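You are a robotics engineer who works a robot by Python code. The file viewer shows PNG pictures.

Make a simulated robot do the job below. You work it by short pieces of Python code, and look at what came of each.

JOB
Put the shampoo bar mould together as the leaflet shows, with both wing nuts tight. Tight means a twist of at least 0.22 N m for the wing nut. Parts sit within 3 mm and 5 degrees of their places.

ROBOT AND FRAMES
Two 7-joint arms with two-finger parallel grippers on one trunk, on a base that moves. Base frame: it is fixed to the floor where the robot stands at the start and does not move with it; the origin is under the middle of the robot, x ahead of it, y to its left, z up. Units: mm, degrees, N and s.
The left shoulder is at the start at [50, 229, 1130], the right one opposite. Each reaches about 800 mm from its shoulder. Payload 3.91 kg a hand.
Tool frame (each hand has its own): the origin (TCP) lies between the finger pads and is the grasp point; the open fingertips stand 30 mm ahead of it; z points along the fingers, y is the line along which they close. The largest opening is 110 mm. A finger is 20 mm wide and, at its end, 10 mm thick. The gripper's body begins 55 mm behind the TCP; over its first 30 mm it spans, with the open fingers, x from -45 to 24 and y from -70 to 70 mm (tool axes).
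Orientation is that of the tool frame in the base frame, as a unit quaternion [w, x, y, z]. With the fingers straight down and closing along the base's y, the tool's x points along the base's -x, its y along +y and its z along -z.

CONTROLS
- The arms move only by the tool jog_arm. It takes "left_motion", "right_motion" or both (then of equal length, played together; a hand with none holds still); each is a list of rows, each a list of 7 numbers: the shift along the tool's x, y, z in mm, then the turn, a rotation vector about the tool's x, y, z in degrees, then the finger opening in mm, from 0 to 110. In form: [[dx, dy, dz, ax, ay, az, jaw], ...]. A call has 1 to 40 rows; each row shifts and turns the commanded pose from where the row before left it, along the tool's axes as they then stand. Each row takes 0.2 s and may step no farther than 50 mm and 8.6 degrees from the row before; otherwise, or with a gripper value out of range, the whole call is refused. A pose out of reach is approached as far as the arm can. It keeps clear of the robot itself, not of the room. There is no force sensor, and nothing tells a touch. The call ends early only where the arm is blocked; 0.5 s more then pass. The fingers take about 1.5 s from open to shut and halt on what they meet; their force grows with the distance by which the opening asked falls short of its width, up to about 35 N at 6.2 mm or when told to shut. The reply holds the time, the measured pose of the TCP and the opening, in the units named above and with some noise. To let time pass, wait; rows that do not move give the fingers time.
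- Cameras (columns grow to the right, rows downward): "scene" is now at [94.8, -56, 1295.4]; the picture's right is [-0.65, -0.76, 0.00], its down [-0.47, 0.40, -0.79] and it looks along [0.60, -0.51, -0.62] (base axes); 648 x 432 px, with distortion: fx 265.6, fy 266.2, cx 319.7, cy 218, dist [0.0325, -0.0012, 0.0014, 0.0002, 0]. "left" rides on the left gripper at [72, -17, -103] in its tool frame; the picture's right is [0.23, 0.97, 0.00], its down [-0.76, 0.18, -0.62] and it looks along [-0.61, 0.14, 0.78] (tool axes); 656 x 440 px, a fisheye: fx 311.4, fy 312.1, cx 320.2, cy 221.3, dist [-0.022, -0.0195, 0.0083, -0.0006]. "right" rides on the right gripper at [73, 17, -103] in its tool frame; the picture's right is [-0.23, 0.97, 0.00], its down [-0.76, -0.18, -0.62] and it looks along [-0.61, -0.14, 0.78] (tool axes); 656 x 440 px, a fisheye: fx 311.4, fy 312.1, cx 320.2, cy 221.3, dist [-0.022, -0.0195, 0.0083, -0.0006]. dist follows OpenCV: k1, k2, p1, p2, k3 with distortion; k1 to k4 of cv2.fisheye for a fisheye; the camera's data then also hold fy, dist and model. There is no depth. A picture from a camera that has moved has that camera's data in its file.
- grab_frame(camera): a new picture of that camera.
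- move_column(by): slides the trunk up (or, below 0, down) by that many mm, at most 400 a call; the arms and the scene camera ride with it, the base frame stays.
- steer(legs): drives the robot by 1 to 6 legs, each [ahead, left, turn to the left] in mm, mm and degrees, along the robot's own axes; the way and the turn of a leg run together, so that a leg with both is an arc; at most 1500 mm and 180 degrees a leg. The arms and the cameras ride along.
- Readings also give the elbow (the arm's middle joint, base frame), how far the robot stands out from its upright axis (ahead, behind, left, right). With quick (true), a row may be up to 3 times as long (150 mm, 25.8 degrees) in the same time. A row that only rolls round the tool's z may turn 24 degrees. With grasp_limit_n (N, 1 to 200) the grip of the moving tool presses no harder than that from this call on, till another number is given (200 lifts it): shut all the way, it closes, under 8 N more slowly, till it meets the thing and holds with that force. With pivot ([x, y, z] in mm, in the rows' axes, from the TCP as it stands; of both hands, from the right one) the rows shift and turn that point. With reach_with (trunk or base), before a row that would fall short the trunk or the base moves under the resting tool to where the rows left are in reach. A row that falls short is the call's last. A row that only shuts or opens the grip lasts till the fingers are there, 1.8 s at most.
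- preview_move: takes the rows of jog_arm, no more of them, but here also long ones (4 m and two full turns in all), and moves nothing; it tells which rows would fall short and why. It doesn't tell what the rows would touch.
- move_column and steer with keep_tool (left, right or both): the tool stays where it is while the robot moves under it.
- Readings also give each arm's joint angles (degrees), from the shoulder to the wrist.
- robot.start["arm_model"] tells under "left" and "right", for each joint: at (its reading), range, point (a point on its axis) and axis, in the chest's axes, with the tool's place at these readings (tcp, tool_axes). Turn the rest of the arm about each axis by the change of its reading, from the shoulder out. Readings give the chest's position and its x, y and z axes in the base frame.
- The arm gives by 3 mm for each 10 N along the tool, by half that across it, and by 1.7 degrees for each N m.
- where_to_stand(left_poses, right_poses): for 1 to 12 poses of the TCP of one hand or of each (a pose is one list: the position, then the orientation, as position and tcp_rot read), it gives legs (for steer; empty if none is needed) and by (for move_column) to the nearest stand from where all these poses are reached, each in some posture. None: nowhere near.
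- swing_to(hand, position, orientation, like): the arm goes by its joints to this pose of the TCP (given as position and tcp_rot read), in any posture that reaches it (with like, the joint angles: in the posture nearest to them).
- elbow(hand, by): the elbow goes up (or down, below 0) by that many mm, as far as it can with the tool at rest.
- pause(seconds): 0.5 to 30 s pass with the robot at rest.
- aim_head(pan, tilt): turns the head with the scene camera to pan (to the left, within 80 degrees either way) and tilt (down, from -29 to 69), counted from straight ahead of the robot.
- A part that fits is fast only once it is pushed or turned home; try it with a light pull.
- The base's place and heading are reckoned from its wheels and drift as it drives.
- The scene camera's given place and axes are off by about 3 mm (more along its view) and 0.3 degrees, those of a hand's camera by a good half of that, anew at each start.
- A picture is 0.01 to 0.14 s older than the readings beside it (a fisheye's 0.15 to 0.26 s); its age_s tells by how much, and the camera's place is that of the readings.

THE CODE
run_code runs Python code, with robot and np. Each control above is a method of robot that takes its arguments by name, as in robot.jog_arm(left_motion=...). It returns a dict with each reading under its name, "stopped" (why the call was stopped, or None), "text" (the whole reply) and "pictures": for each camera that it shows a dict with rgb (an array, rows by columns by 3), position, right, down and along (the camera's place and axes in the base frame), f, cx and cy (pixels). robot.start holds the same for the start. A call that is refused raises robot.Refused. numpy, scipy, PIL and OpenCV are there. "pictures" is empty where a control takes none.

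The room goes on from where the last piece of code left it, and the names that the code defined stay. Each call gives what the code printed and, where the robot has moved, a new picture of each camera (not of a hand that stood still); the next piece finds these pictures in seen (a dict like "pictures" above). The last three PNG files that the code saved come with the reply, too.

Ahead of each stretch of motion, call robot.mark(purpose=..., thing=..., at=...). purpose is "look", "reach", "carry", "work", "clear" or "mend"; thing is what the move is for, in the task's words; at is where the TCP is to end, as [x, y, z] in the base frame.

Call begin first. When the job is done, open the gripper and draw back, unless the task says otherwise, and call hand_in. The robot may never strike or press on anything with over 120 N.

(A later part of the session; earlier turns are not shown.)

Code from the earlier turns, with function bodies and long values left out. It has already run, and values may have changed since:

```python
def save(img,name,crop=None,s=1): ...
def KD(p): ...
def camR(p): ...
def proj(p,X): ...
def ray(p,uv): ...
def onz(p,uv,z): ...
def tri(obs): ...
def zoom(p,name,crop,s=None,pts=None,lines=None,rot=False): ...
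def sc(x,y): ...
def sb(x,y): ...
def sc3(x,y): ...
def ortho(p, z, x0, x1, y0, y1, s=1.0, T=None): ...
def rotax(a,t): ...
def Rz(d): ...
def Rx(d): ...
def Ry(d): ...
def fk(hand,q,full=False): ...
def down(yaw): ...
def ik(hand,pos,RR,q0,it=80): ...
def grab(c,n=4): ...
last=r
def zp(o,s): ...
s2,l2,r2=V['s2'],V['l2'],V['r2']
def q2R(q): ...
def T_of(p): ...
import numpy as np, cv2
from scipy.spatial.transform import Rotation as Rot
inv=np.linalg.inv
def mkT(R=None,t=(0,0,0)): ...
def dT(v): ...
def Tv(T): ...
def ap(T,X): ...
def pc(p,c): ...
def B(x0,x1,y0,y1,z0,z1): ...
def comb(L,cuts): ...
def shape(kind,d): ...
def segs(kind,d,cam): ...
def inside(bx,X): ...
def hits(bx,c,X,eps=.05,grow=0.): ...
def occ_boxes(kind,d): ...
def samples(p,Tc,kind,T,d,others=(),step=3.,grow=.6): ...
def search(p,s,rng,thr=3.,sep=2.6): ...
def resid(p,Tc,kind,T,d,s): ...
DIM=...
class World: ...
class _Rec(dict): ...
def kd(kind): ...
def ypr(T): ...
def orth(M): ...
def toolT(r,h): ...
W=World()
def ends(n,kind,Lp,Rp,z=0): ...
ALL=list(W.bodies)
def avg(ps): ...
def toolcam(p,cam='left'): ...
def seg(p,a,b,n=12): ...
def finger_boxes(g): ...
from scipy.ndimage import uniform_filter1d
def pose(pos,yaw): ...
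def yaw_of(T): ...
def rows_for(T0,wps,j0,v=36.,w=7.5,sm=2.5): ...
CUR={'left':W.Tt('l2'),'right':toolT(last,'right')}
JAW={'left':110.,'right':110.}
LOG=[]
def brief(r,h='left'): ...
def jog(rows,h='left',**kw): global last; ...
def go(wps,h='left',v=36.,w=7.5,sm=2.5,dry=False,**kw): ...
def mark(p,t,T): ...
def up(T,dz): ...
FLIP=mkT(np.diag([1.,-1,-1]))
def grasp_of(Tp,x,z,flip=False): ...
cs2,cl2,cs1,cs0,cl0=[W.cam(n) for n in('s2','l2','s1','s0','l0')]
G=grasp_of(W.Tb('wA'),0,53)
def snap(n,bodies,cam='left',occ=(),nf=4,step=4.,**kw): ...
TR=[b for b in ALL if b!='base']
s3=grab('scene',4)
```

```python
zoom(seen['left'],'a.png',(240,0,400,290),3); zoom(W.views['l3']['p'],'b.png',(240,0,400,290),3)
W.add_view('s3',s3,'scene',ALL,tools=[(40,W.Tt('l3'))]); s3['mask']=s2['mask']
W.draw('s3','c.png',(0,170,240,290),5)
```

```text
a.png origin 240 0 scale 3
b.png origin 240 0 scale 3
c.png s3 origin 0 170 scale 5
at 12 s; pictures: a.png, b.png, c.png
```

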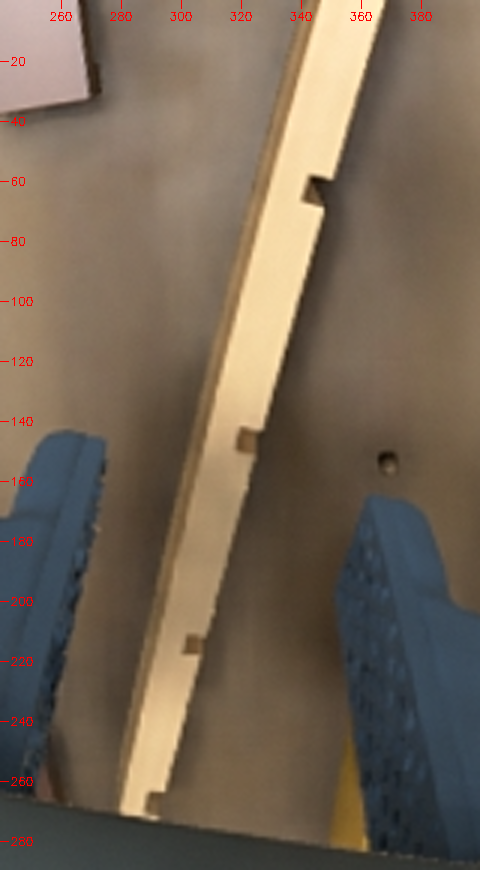

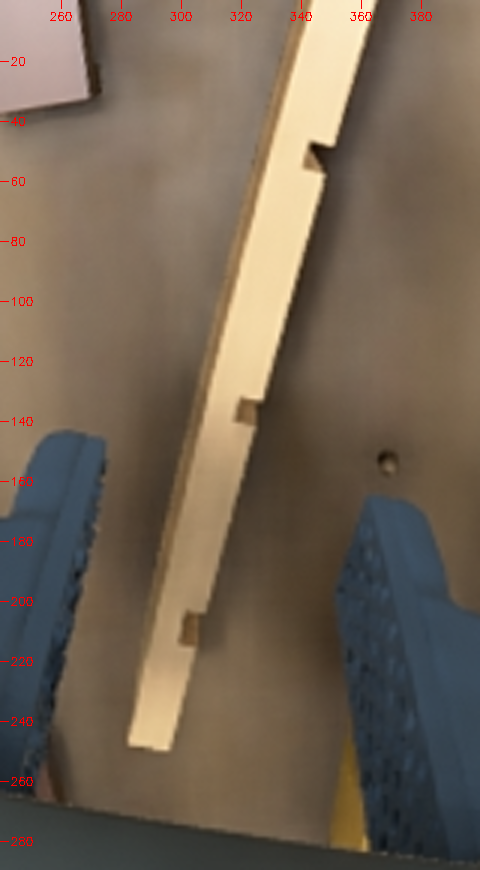

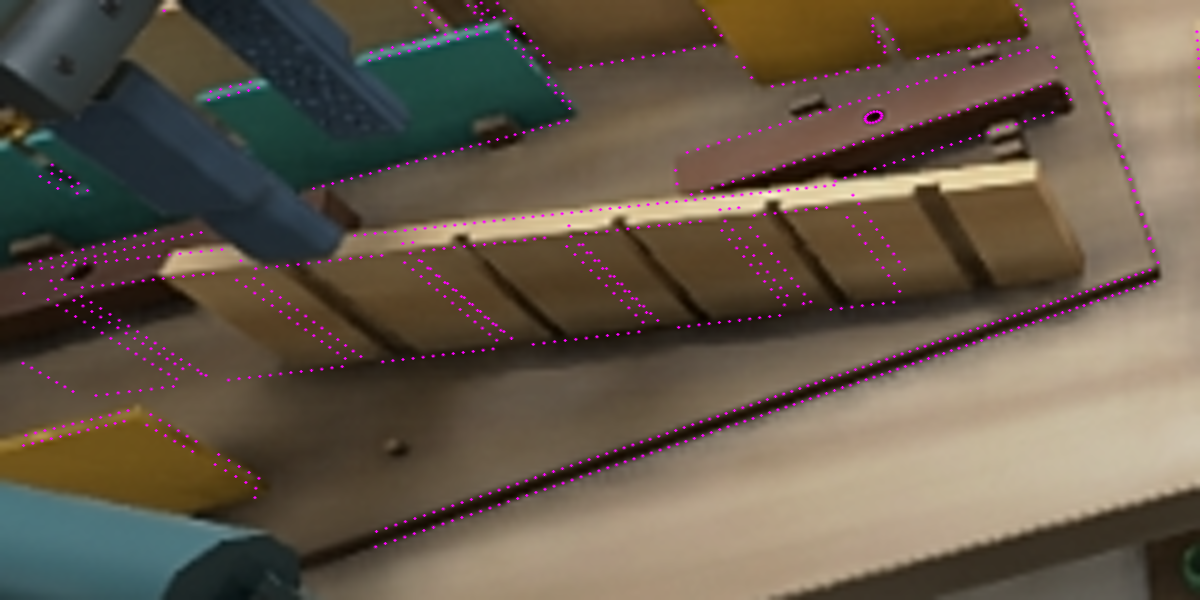

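```python
def rebody(n,T=None,sg=None,**kw):
    b=W.bodies[n]; T=W.Tb(n) if T is None else T.copy()
    if b['zref'] and kw.get('zref',1): T[2,3]-=W.x[b['zref']][0]
    W.add_body(n,b['kind'],T,W.sg['b:'+n] if sg is None else sg,**{**dict(zref=b['zref'],held=b['held']),**kw})
old=W.views['l3']['p']
snap('l3',TR); snap('s3',ALL,'scene',tools=[(40,W.Tt('l3'))]); W.views['s3']['p']['mask']=s2['mask']
print('change',np.abs(cv2.GaussianBlur(old['f32']-W.views['l3']['p']['f32'],(0,0),1)).max())
W.add_body('wA0','long',W.bodies['wA']['T']@dT(W.x['b:wA']),(5,5,.02,.02,.02,3),zref='zt')
for n in('s0','l0','r0','s1','s2','l2'): W.views[n]['bodies']=[('wA0' if b=='wA' else b) for b in W.views[n]['bodies']]
rebody('wA',W.Tb('wA')@mkT(None,[64,0,0]))
T=W.Tb('b1'); h=tri([(W.cam('s3'),(15.6,223.6)),(W.cam('s1'),(476.3,182.2))]); print('b1 hole',h)
rebody('b1',mkT(Rz(-92),[h[0][0],h[0][1],T[2,3]]))
W.solve(['l3','s3'],['v:l3','v:s3','b:wA'],rngs=(6,4,3,2))
vs=list(W.views); fr=['c:scene','c:left','c:right','odo','zt']+['b:'+b for b in W.bodies]+['v:'+v for v in vs]+['d:'+k for k in DIM]
W.solve(vs,['b:b1'],rngs=(4,3,2),only=['b1'])
W.solve(vs,fr,rngs=(2,1.5,1.5),verbose=False)
for k in ['c:scene','c:left','zt','v:l3','v:s3']: print(k,W.x[k],W.sd[k])
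print({k:round(float(v),1) for k,v in W.dims().items()})
for b in ALL: print(b,ypr(W.Tb(b)))
print(ypr(W.Tt('l3')))
W.draw('l3','a.png',(20,0,460,300),3); W.draw('s3','b.png',(0,110,240,290),5)
```

```text
change 6.0679164
b1 hole (array([ 559.72, -219.69,  887.37]), [0.21, 0.18])
fit l3/wA:166,0.29 l3/wB:174,0.14 l3/e1:61,0.07 l3/e2:110,0.09 l3/teal:110,0.31 l3/y1:10,0.75 l3/y2:30,0.14 l3/b1:4,0.34 l3/b2:27,0.64 l3/tray:41,0.16 s3/wA:259,0.36 s3/wB:153,0.13 s3/e1:20,0.07 s3/e2:60,0.11 s3/teal:58,0.17 s3/y1:31,0.18 s3/y2:68,0.26 s3/y3:36,0.26 s3/b1:49,0.34 s3/b2:84,0.12 s3/tray:192,0.11 s3/base:590,0.12
fit s0/b1:59,0.28 l0/b1:39,0.20 r0/b1:64,0.25 s1/b1:65,0.23 s2/b1:26,0.16 l2/b1:17,0.32 l3/b1:4,0.66 s3/b1:47,0.17
c:scene [ 1.92  0.38 -2.73  0.16  0.04  0.17] [0.64 0.85 0.91 0.06 0.07 0.07]
c:left [ 0.63 -0.6   2.17 -0.1   0.16 -0.03] [0.58 0.73 0.95 0.07 0.07 0.07]
zt [868.79] [1.19]
v:l3 [-0.32 -0.05  0.1  -0.01  0.02  0.01] [0.46 0.43 0.43 0.05 0.05 0.05]
v:s3 [-0.02  0.18 -0.15  0.   -0.02 -0.01] [0.42 0.4  0.42 0.04 0.04 0.04]
{'wL': 270.3, 'wH': 56.0, 'wT': 10.0, 'gD': 4.2, 'pitch': 48.6, 'gE': 99.3, 'gW': 9.1, 'gw': 4.9, 'eL': 110.5, 'eH': 55.8, 'eT': 8.1, 'egD': 3.1, 'egw': 5.5, 'tL': 195.0, 'tH': 49.6, 'tT': 4.0, 'tS': 23.9, 'tw': 5.6, 'yL': 110.5, 'yH': 49.8, 'yT': 3.9, 'yS': 25.2, 'yw': 5.7, 'bL': 141.7, 'bH': 15.1, 'bW': 24.3, 'fL': 6.0, 'fH': 3.9, 'bR': 3.2, 'BL': 299.6, 'BW': 160.0, 'BH': 19.7, 'lL': 189.8, 'lW': 103.4, 'lH': 6.5, 'rX': 144.8, 'rI': 63.1, 'rO': 72.0, 'rH': 6.3, 'sI': 136.4, 'sY': 51.8, 'stX': 119.5, 'stH': 82.0, 'stR': 3.0, 'stR2': 3.0, 'TL': 441.8, 'TW': 309.9, 'TH': 7.3}
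wA [ 460.03 -404.48  868.8     0.     -0.   -108.28]
wB [ 665.74 -384.85  868.79    0.      0.    -95.87]
e1 [ 649.14 -272.65  868.79   -0.     -0.     86.75]
e2 [ 617.8  -413.41  868.79   -0.      0.     78.88]
teal [ 595.35 -267.91  868.79    0.     -0.    -91.76]
y1 [ 453.78 -216.45  868.79    0.     -0.    -97.36]
y2 [ 568.24 -487.84  868.79    0.      0.    -99.61]
y3 [ 646.18 -539.27  868.79   -0.      0.   -178.88]
b1 [ 558.37 -219.86  872.79    0.     -0.    -92.17]
b2 [ 514.24 -477.78  872.79   -0.      0.    -90.32]
tray [ 567.16 -342.08  868.79    0.      0.    -91.76]
base [ 404.28 -735.18  882.91   -0.     -0.   -103.81]
[ 478.59 -342.11  981.36 -179.74   -0.13 -108.1 ]
a.png l3 origin 20 0 scale 3
b.png s3 origin 0 110 scale 5
at 12 s; pictures: a.png, b.png
```

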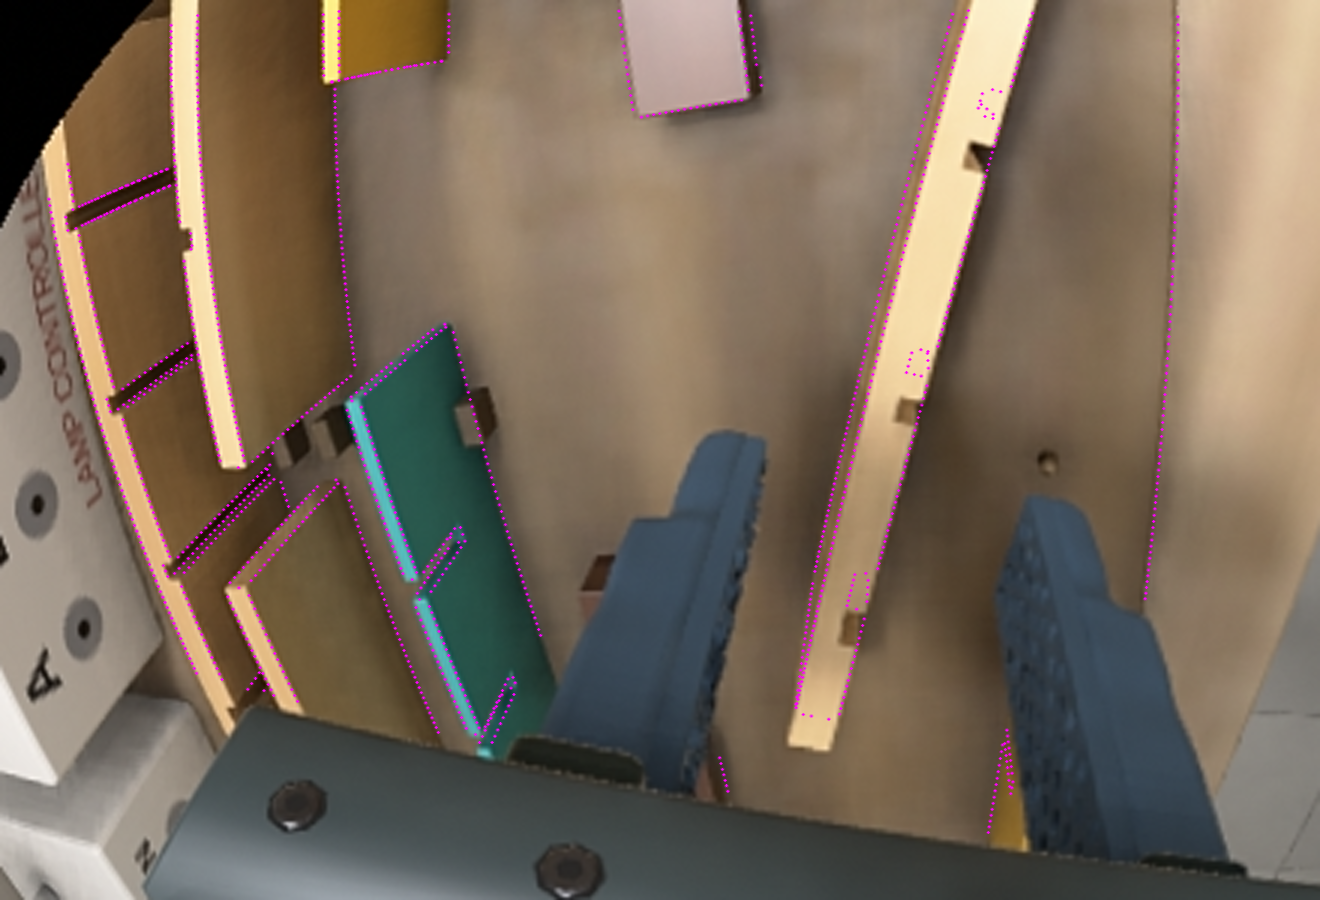

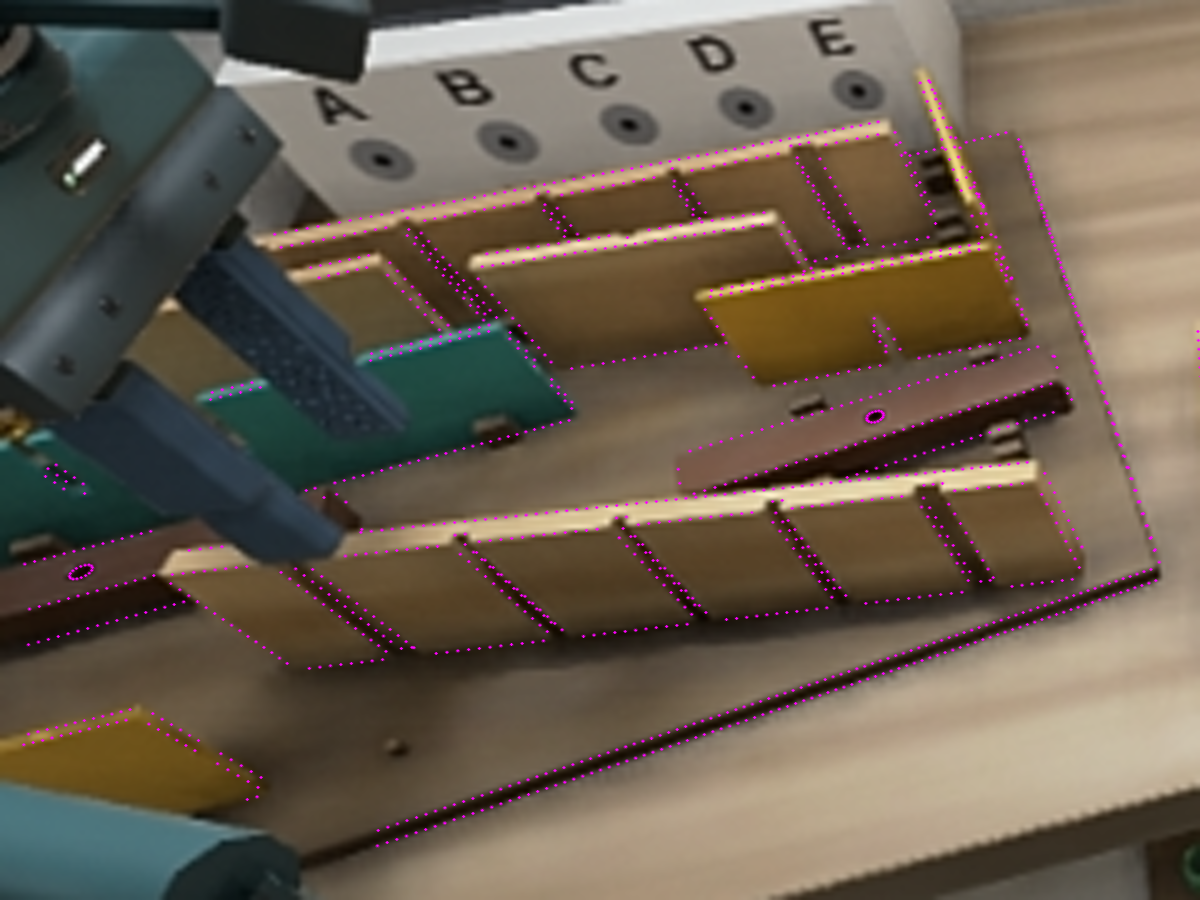

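```python
r=robot.pause(seconds=1.0); last=r; brief(r)
snap('l3',TR); snap('s3',ALL,'scene',tools=[(40,W.Tt('l3'))]); W.views['s3']['p']['mask']=s2['mask']
W.draw('l3','a.png',(20,0,460,300),3); W.draw('s3','b.png',(0,110,240,290),5)
```

```text
t 12.6 stopped None | read [ 479.5  -342.7   983.1  -179.68    0.05 -108.14] open 40.1 q [125.7, 103.0, -112.2, 120.6, -90.2, 104.7, -50.5] chest z 1130.2
a.png l3 origin 20 0 scale 3
b.png s3 origin 0 110 scale 5
at 13 s; pictures: scene, a.png, b.png
```

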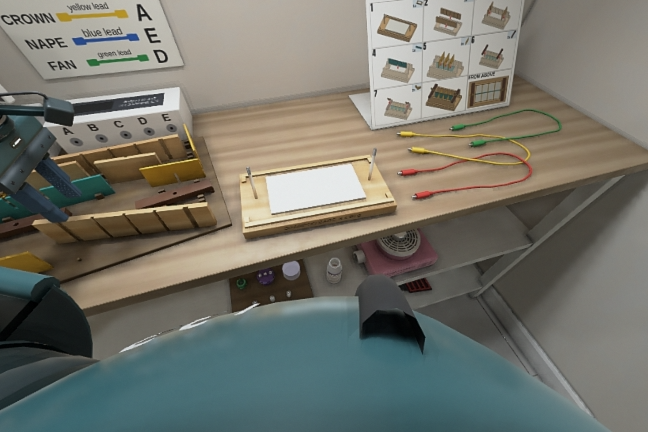

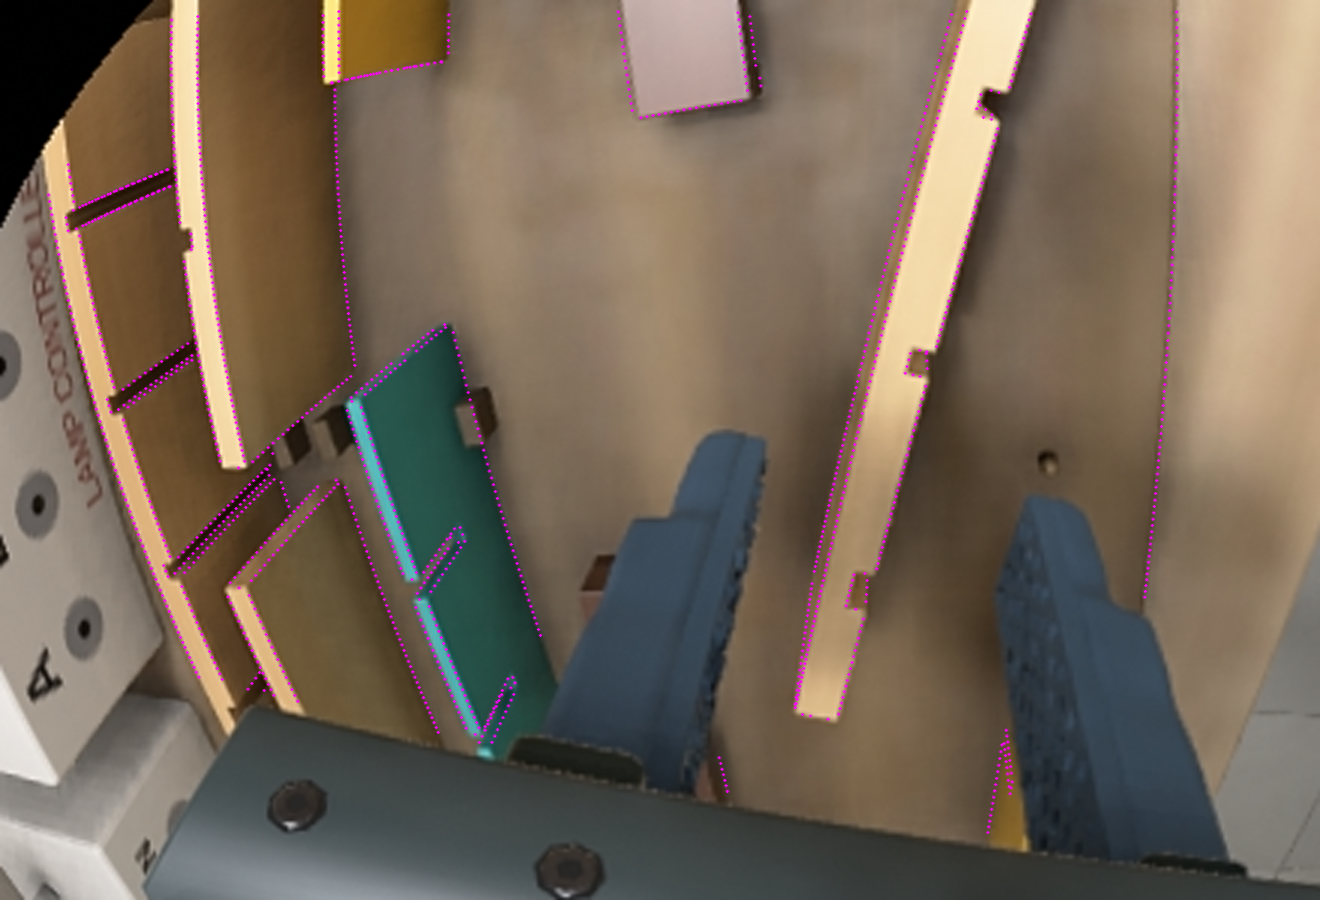

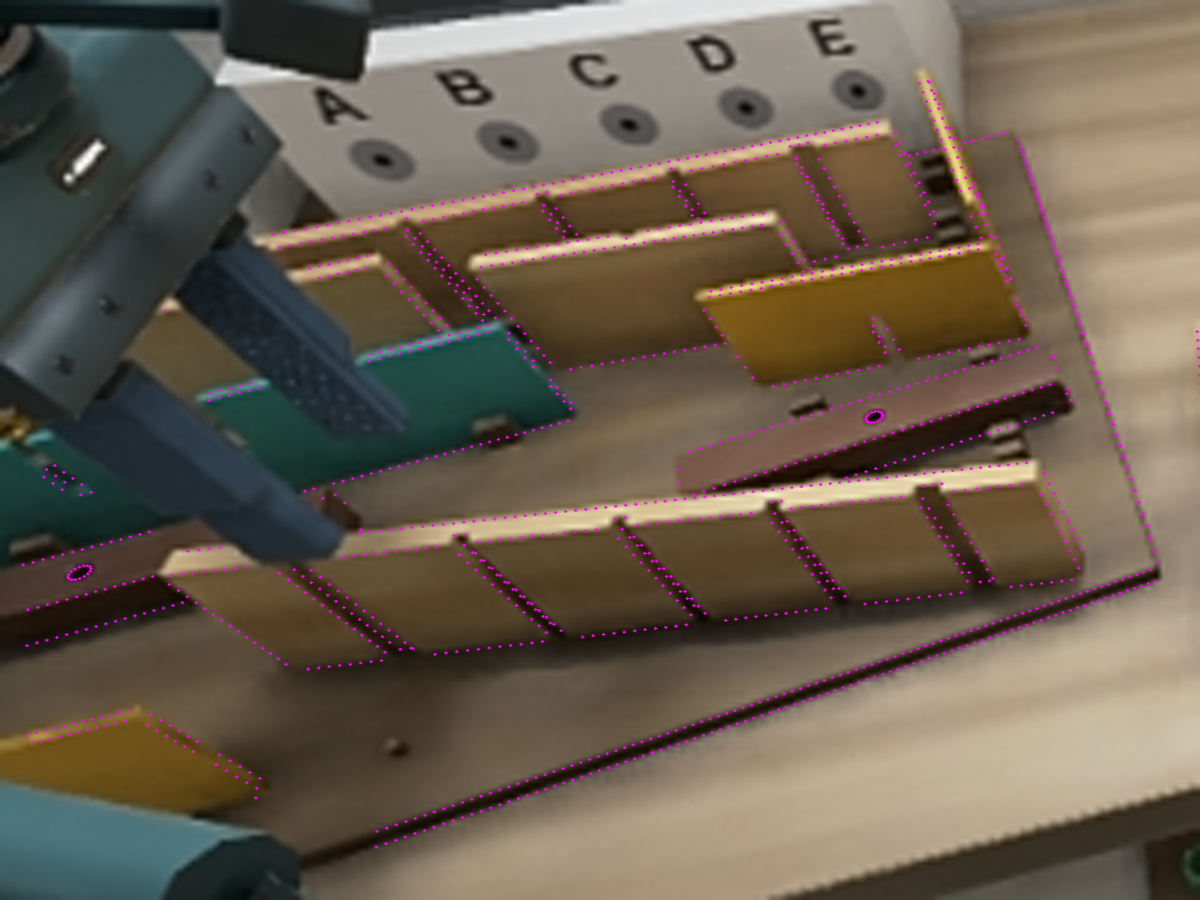

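```python
W.solve(['l3','s3'],['v:l3','v:s3'],rngs=(3,2,1.5),verbose=False)
W.solve(['l3','s3'],['v:l3','v:s3','b:wA'],rngs=(2,1.5),verbose=False)
CUR['left']=W.Tt('l3'); print(ypr(CUR['left']),ypr(W.Tb('wA')))
G=grasp_of(W.Tb('wA'),0,53)
mark('reach','long wall',G)
r=go([(up(G,34),34,28),(G,26,18)])
snap('l4',TR); snap('s4',ALL,'scene',tools=[(26,W.Tt('l4'))]); W.views['s4']['p']['mask']=s2['mask']
W.solve(['l4'],['v:l4'],rngs=(6,4,3,2))
print(ypr(inv(W.Tt('l4'))@W.Tb('wA')))
W.draw('l4','a.png',(20,0,460,300),3)
```

```text
[ 478.63 -342.16  981.48 -179.73   -0.12 -108.11] [ 460.22 -404.49  868.79    0.     -0.   -108.27]
t 14.7 stopped None | read [ 462.2  -405.1   922.4   179.75    0.04 -108.55] open 25.7 q [116.6, 93.4, -119.7, 124.5, -92.9, 88.5, -38.6] chest z 1130.2
   meant [ 460.22 -404.49  921.79 -180.     -0.   -108.27]
fit l4/wA:190,0.25 l4/wB:78,0.16 l4/e2:84,0.12 l4/teal:10,0.48 l4/y2:132,0.13 l4/b2:148,0.50 l4/tray:33,0.30
[   0.11    0.06   52.34 -179.69   -0.09   -0.38]
a.png l4 origin 20 0 scale 3
at 15 s; pictures: scene, left, a.png
```

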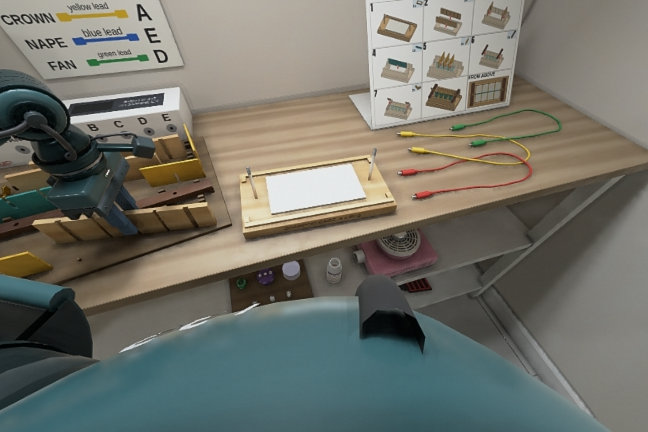

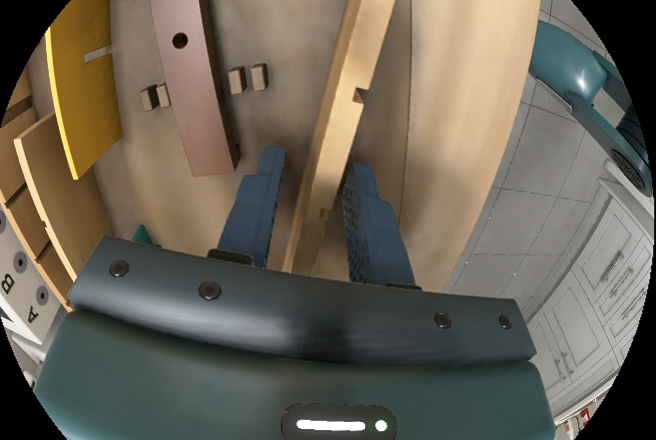

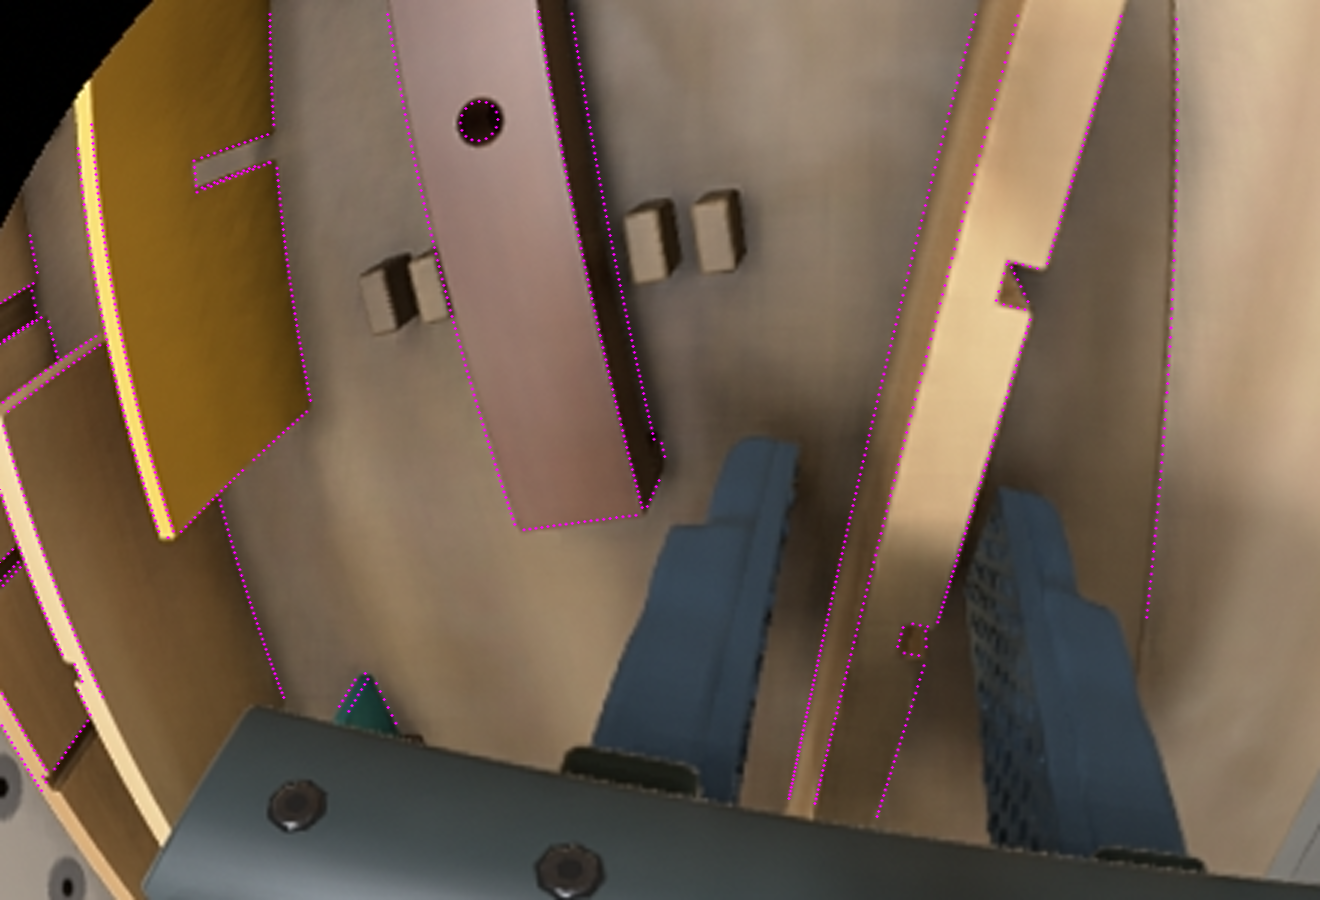

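```python
def grip(j,h='left',**kw): return jog([[0,0,0,0,0,0,float(j)]],h,**kw)
CUR['left']=W.Tt('l4')
Hin=inv(CUR['left'])@W.Tb('wA')   # part in tool
r=grip(0)
assert r['left_opening']>5
Hin=mkT(FLIP[:3,:3]@Ry(0),[Hin[0,3],0,Hin[2,3]])
M=W.Tb('base'); SEAT=M@mkT(None,[0,57.5,0]); Tg=SEAT@inv(Hin)
mark('carry','long wall',Tg)
T0=CUR['left']; z=1045
r=go([(up(T0,z-T0[2,3]),0,28),(up(Tg,z-Tg[2,3]),0),(up(Tg,14),0,22)])
```

```text
t 15.5 stopped None | read [ 462.2  -405.1   922.3   179.65    0.11 -108.55] open 9.4 q [116.6, 93.4, -119.7, 124.5, -92.9, 88.5, -38.5] chest z 1130.2
   meant [ 460.61 -404.42  921.13  179.69   -0.09 -108.65]
t 20.1 stopped None | read [ 462.5  -749.    949.7  -179.63    0.29 -103.65] open 9.4 q [105.1, 25.1, -111.8, 79.7, -73.8, 78.1, -14.8] chest z 1127.6
   meant [ 460.15 -748.8   949.25  180.     -0.   -103.81]
at 20 s; pictures: scene, left
```

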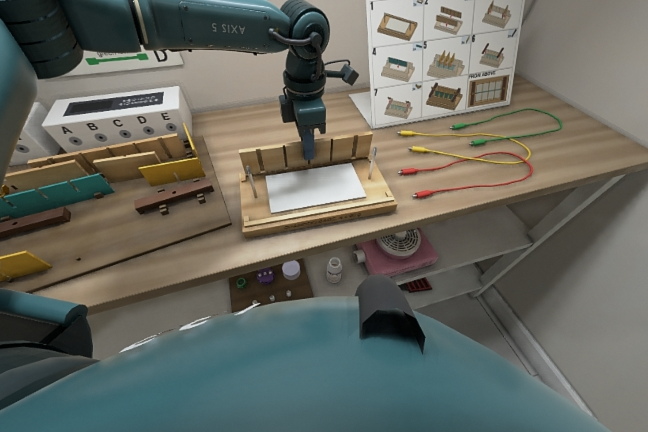

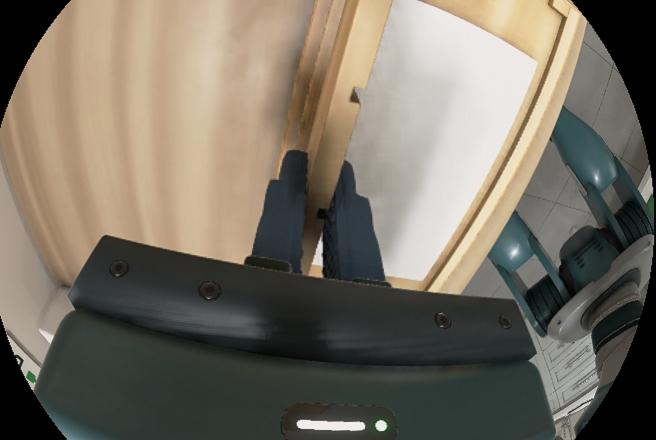

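```python
def look2(k,fixed,held=None,kind=None,Hin=None,nf=4,scene=True):
    l,s='l'+k,'s'+k; hb=[]
    snap(l,list(fixed),nf=nf)
    if held:
        W.add_body(held,kind,W.Tt(l)@Hin,(3,3,3,1,1,1)); hb=[held]; W.views[l]['bodies']+=hb
    if scene: snap(s,list(fixed)+hb,'scene',tools=[(last['left_opening'],W.Tt(l))],nf=3)
    return l,s
l,s=look2('5',['base'],'h5','long',Hin)
W.solve([l],['v:'+l],rngs=(6,4,3,2),only=['base']); W.solve([s],['v:'+s],rngs=(3,2,1.5),only=['base'])
W.solve([l,s],['b:h5'],rngs=(6,4,3,2),only=['h5'])
W.solve([l,s],['b:h5','v:'+l,'v:'+s],rngs=(2,1.5))
print(W.x['v:'+l],W.x['v:'+s])
print('wall in mould',ypr(inv(W.Tb('base'))@W.Tb('h5')),W.sd['b:h5']); print('in hand',ypr(inv(W.Tt(l))@W.Tb('h5')), 'tool',ypr(W.Tt(l)))
W.draw(l,'a.png',(240,0,600,300),3); W.draw(s,'b.png',(230,115,410,245),7)
```

```text
fit l5/base:487,0.42
fit s5/base:508,0.13
fit l5/h5:136,0.26 s5/h5:170,0.20
fit l5/base:487,0.42 l5/h5:133,0.25 s5/base:511,0.13 s5/h5:170,0.16
[ 0.26 -1.06 -0.82  0.04  0.04 -0.04] [-0.09  0.08 -0.15 -0.01 -0.01 -0.01]
wall in mould [ 0.61 61.34 13.87  0.44  0.06  0.15] [0.29 0.15 0.33 0.14 0.18 0.09]
in hand [   0.36   -0.87   52.57 -179.86   -0.02    0.1 ] tool [ 462.68 -749.83  949.34 -179.7     0.04 -103.56]
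a.png l5 origin 240 0 scale 3
b.png s5 origin 230 115 scale 7
at 20 s; pictures: a.png, b.png
```

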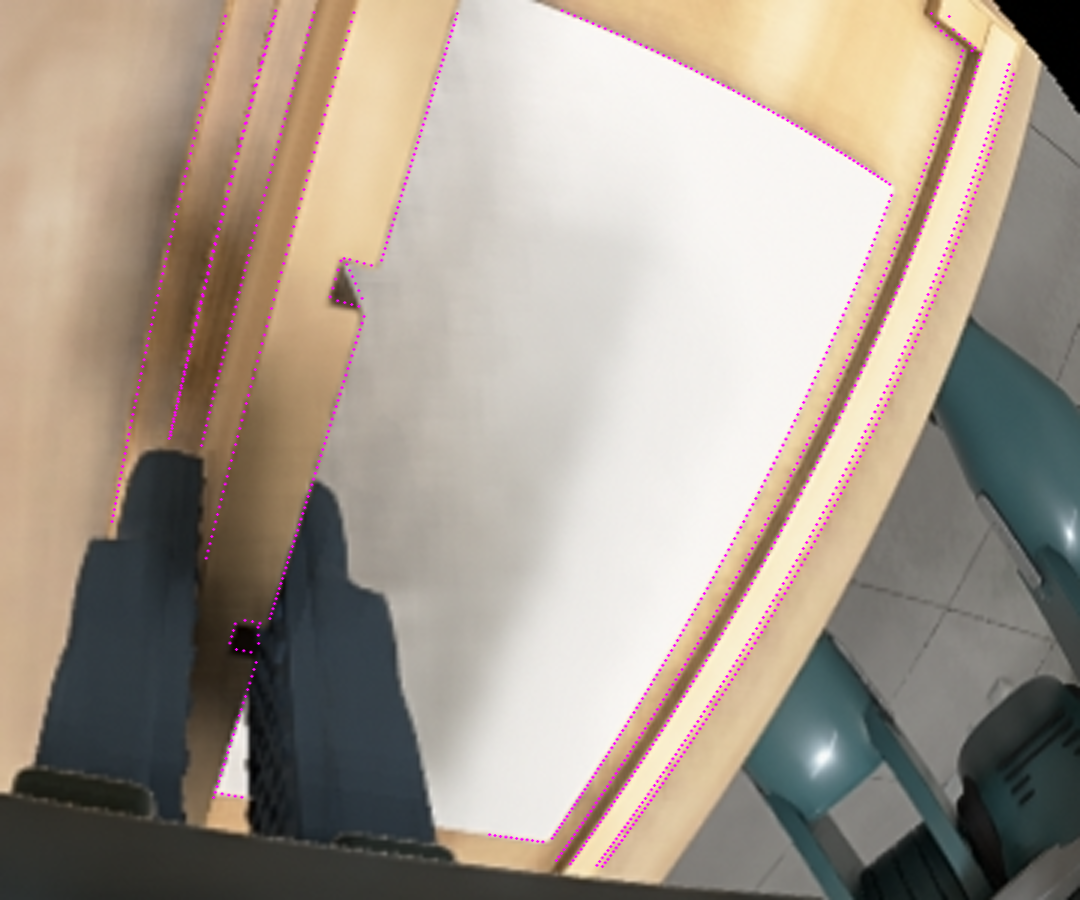

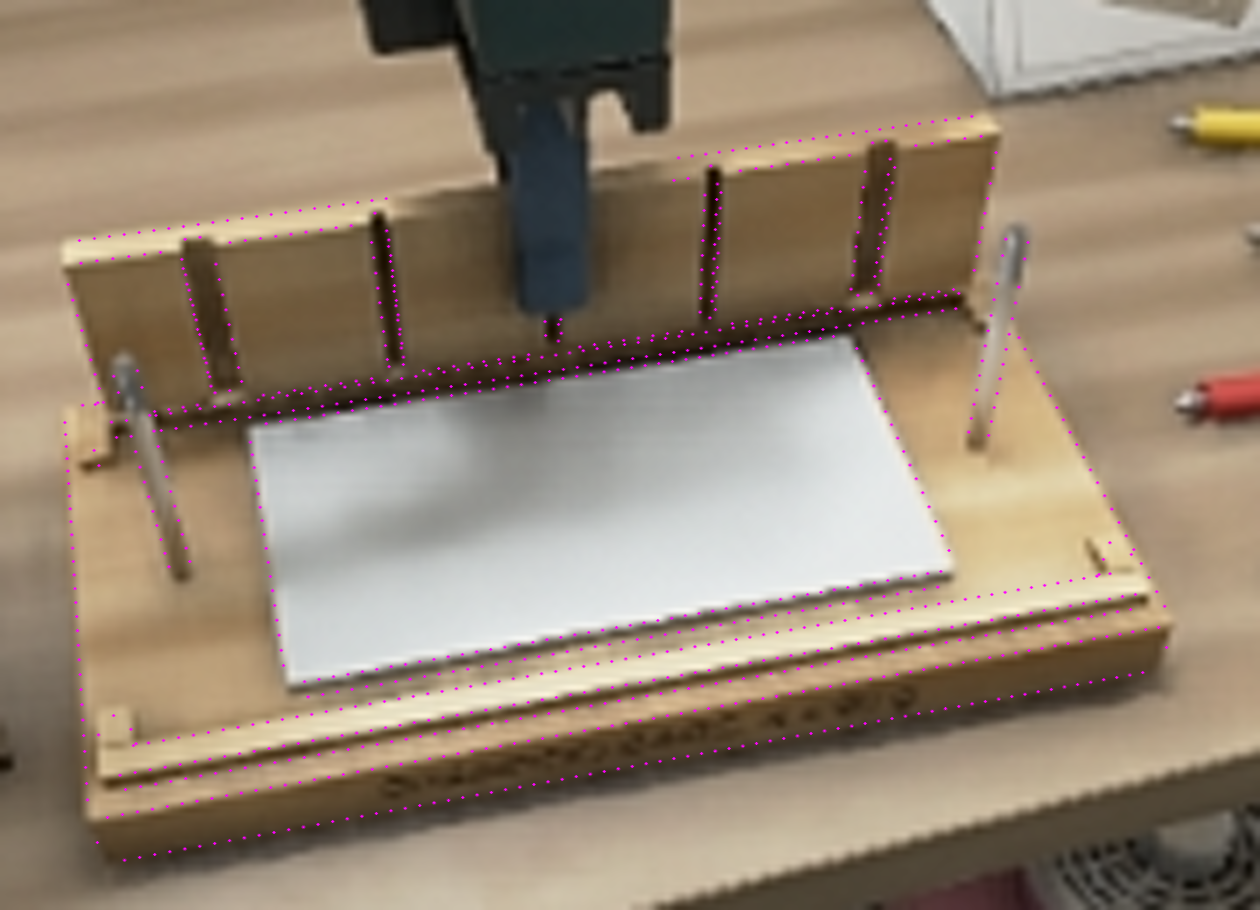

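```python
W.views.pop('s4',None)
def globalfit(vs=None,rngs=(2,1.5,1.5),dims=True,show=True,extra=()):
    vs=vs or list(W.views); bs={b for v in vs for b in W.views[v]['bodies']}
    fr=['c:scene','c:left','c:right','odo','zt']+['b:'+b for b in bs]+['v:'+v for v in vs]+(['d:'+k for k in DIM] if dims else [])
    st=W.solve(vs,fr,rngs=rngs,verbose=False,sep=3.2)
    if show:
        print(' '.join('%s/%s:%d,%.2f'%t for t in st if t[0] in vs[-4:]))
        for k in ['c:scene','c:left','zt']+['v:'+v for v in vs[-4:]]: print(k,W.x[k],W.sd[k])
        print({k:round(float(v),1) for k,v in W.dims().items()})
globalfit(rngs=(3,2,1.5,1.5))
print('base',ypr(W.Tb('base')))
print('wall in mould',ypr(inv(W.Tb('base'))@W.Tb('h5')),W.sd['b:h5']); print('in hand',ypr(inv(W.Tt(l))@W.Tb('h5')), 'tool',ypr(W.Tt(l)),W.mount('left')[:3,3])
W.draw(l,'a.png',(270,0,400,170),6); W.draw(l,'b.png',(440,0,600,200),5); zoom(W.views[l]['p'],'c.png',(270,0,400,170),6)
```

```text
s3/wA:264,0.19 s3/wB:154,0.17 s3/e1:20,0.07 s3/e2:59,0.10 s3/teal:59,0.20 s3/y1:31,0.13 s3/y2:68,0.22 s3/y3:36,0.20 s3/b1:46,0.12 s3/b2:84,0.17 s3/tray:192,0.16 s3/base:592,0.11 l4/wA:191,0.20 l4/wB:78,0.14 l4/e2:85,0.06 l4/teal:10,0.32 l4/y2:132,0.06 l4/b2:142,0.46 l4/tray:34,0.18 l5/base:471,0.22 l5/h5:125,0.22 s5/base:516,0.11 s5/h5:170,0.13
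c:scene [ 1.35  0.49 -2.85  0.14  0.04  0.16] [0.61 0.82 0.85 0.06 0.06 0.06]
c:left [ 1.34 -0.84  1.79 -0.08  0.16 -0.03] [0.43 0.65 0.85 0.05 0.06 0.06]
zt [869.14] [1.03]
v:s3 [-0.05  0.11 -0.08  0.   -0.01 -0.01] [0.41 0.39 0.41 0.04 0.04 0.04]
v:l4 [ 0.43 -0.21 -0.86  0.04  0.04  0.03] [0.32 0.32 0.33 0.05 0.05 0.05]
v:l5 [-0.08 -0.35 -0.   -0.01  0.   -0.03] [0.41 0.41 0.36 0.05 0.05 0.05]
v:s5 [-0.1   0.05 -0.1  -0.01 -0.01 -0.01] [0.42 0.4  0.45 0.05 0.05 0.05]
{'wL': 270.1, 'wH': 55.9, 'wT': 9.8, 'gD': 4.1, 'pitch': 48.5, 'gE': 99.1, 'gW': 9.0, 'gw': 5.0, 'eL': 110.4, 'eH': 55.7, 'eT': 8.1, 'egD': 3.0, 'egw': 5.5, 'tL': 194.7, 'tH': 49.5, 'tT': 3.9, 'tS': 24.1, 'tw': 5.7, 'yL': 110.4, 'yH': 49.5, 'yT': 4.0, 'yS': 25.6, 'yw': 5.0, 'bL': 141.8, 'bH': 15.0, 'bW': 24.0, 'fL': 6.0, 'fH': 3.6, 'bR': 3.4, 'BL': 298.9, 'BW': 160.4, 'BH': 19.7, 'lL': 189.6, 'lW': 103.1, 'lH': 5.8, 'rX': 144.5, 'rI': 62.9, 'rO': 72.1, 'rH': 5.5, 'sI': 136.3, 'sY': 49.2, 'stX': 119.4, 'stH': 82.0, 'stR': 3.0, 'stR2': 3.0, 'TL': 441.5, 'TW': 309.5, 'TH': 7.5}
base [ 403.96 -734.39  883.76   -0.     -0.01 -103.85]
wall in mould [ 0.75 61.48 13.38  0.52  0.03  0.22] [0.55 0.49 1.06 0.15 0.23 0.11]
in hand [   1.12   -0.33   52.07 -179.79    0.07    0.04] tool [ 463.11 -748.68  949.21 -179.69    0.09 -103.59] [  72.55  -15.19 -101.68]
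a.png l5 origin 270 0 scale 6
b.png l5 origin 440 0 scale 5
c.png origin 270 0 scale 6
at 20 s; pictures: a.png, b.png, c.png
```

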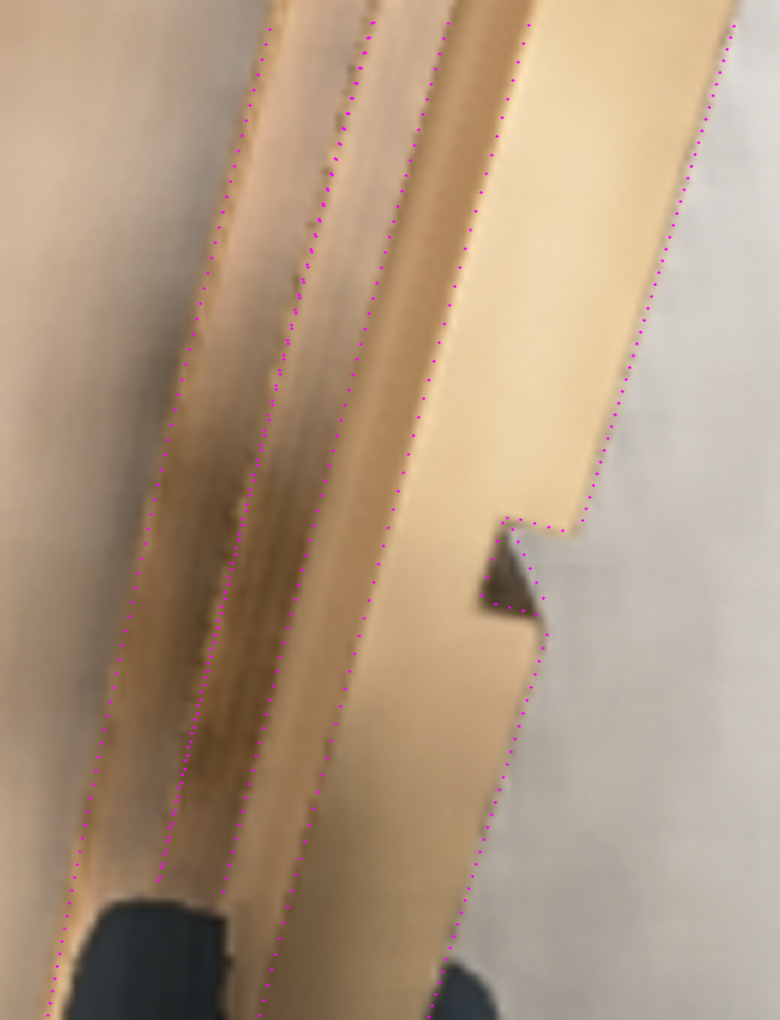

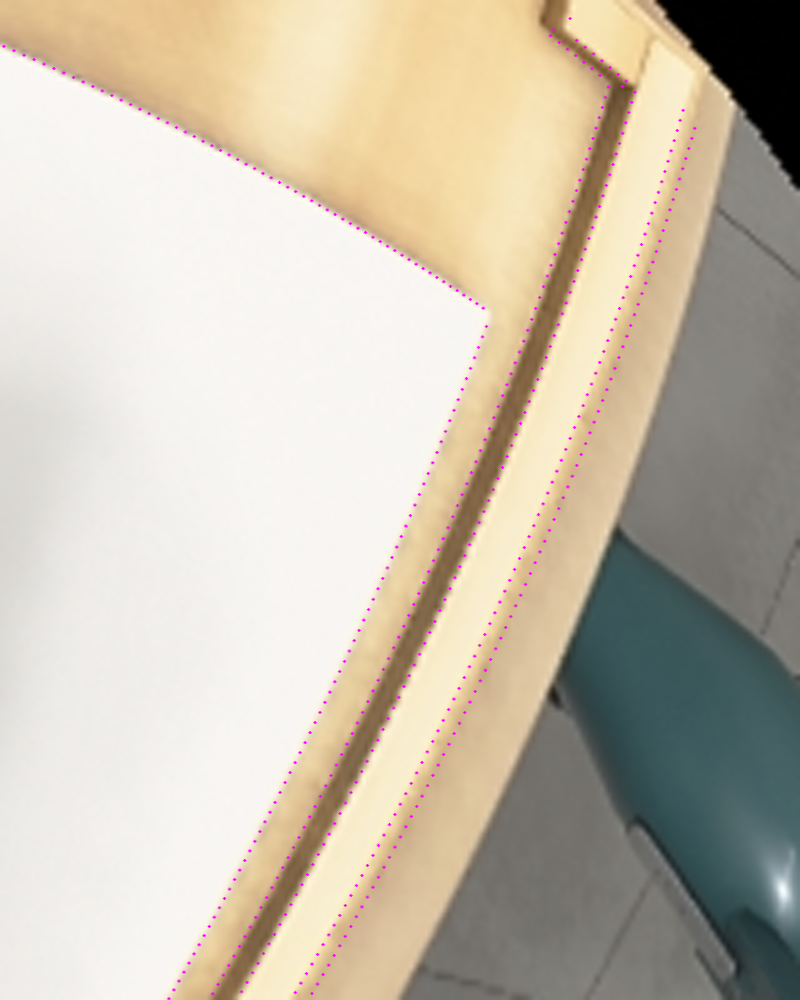

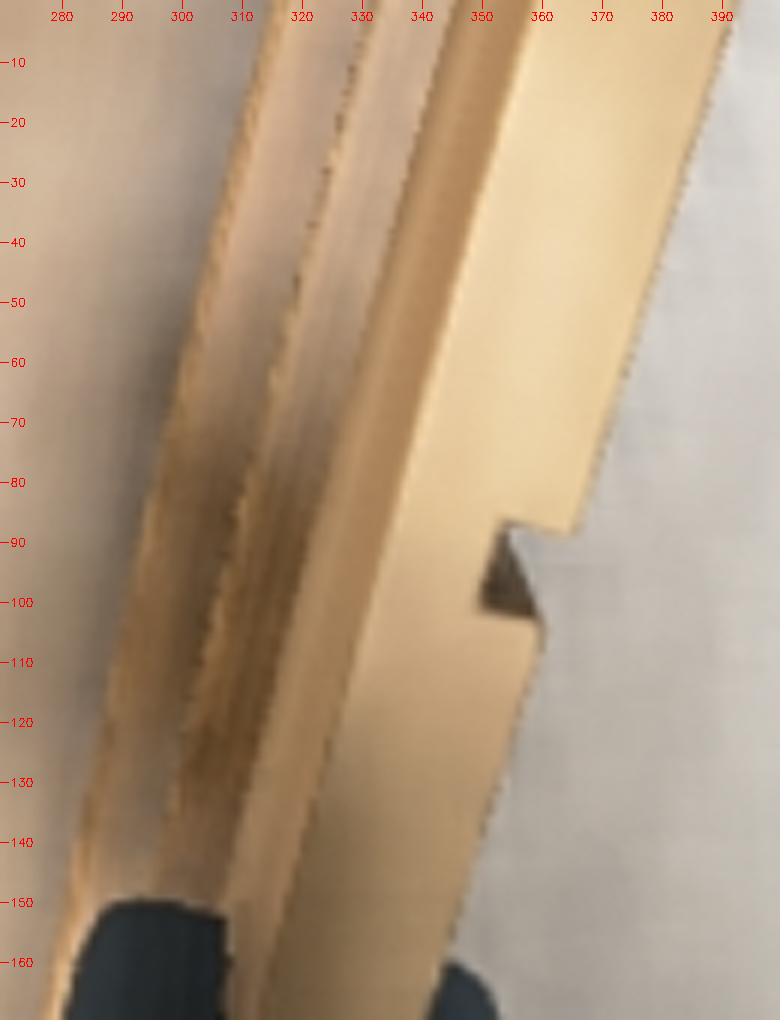

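```python
def rel(b): return inv(W.Tb('base'))@W.Tb(b)
def tool_for(l,held,Tm): return W.Tb('base')@Tm@inv(inv(W.Tt(l))@W.Tb(held))
def refit(k,prev_l,prev_h,fixed=('base',),kind=None,verbose=True,rngs=(5,3,2),scene=True,nf=4):
    Hin=inv(W.Tt(prev_l))@W.Tb(prev_h); h='h'+k; kind=W.bodies[prev_h]['kind']
    l,s=look2(k,fixed,h,kind,Hin,scene=scene,nf=nf); vs=[l,s] if scene else [l]
    W.solve([l],['v:'+l],rngs=rngs,only=fixed,verbose=False)
    if scene: W.solve([s],['v:'+s],rngs=(2,1.5),only=fixed,verbose=False)
    W.add_body(h,kind,W.Tt(l)@Hin,(2,2,2,1,1,1))
    W.solve(vs,['b:'+h],rngs=rngs,only=[h],verbose=False)
    W.solve(vs,['b:'+h]+['v:'+v for v in vs],rngs=(2,1.5),verbose=verbose,sep=3.2)
    print('part in mould',ypr(rel(h)),'sd',W.sd['b:'+h]); print('in hand',ypr(inv(W.Tt(l))@W.Tb(h)),'was',ypr(Hin)); print('tool',ypr(W.Tt(l)),'tool-meant',Tv(inv(CUR['left'])@W.Tt(l)),'v',W.x['v:'+l])
    return l,s,h
CUR['left']=W.Tt('l5')
Tg=tool_for('l5','h5',mkT(None,[0,57.25,8]))
r=go([(Tg,0,4)],sm=1.5)
l,s,h=refit('6','l5','h5')
W.draw(l,'a.png',(270,0,400,170),6)
```

```text
t 21.2 stopped None | read [ 458.2  -747.9   942.7   179.73    0.21 -103.65] open 9.4 q [104.6, 25.2, -111.9, 80.6, -73.9, 77.6, -14.2] chest z 1127.5
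   meant [ 459.66 -747.03  943.83  179.79    0.07 -103.81]
fit l6/base:496,0.25 l6/h6:127,0.21 s6/base:437,0.11 s6/h6:170,0.14
part in mould [-0.07 56.69  5.91 -0.2   0.16  0.12] sd [0.33 0.14 0.4  0.13 0.25 0.09]
in hand [   0.44   -0.01   52.77 -179.99    0.11    0.03] was [   1.12   -0.33   52.07 -179.79    0.07    0.04]
tool [ 459.24 -747.76  942.44  179.79    0.27 -103.7 ] tool-meant [ 0.81  0.23  1.39 -0.   -0.2  -0.11] v [-0.5  -0.18 -0.7  -0.02 -0.   -0.04]
a.png l6 origin 270 0 scale 6
at 21 s; pictures: scene, left, a.png
```

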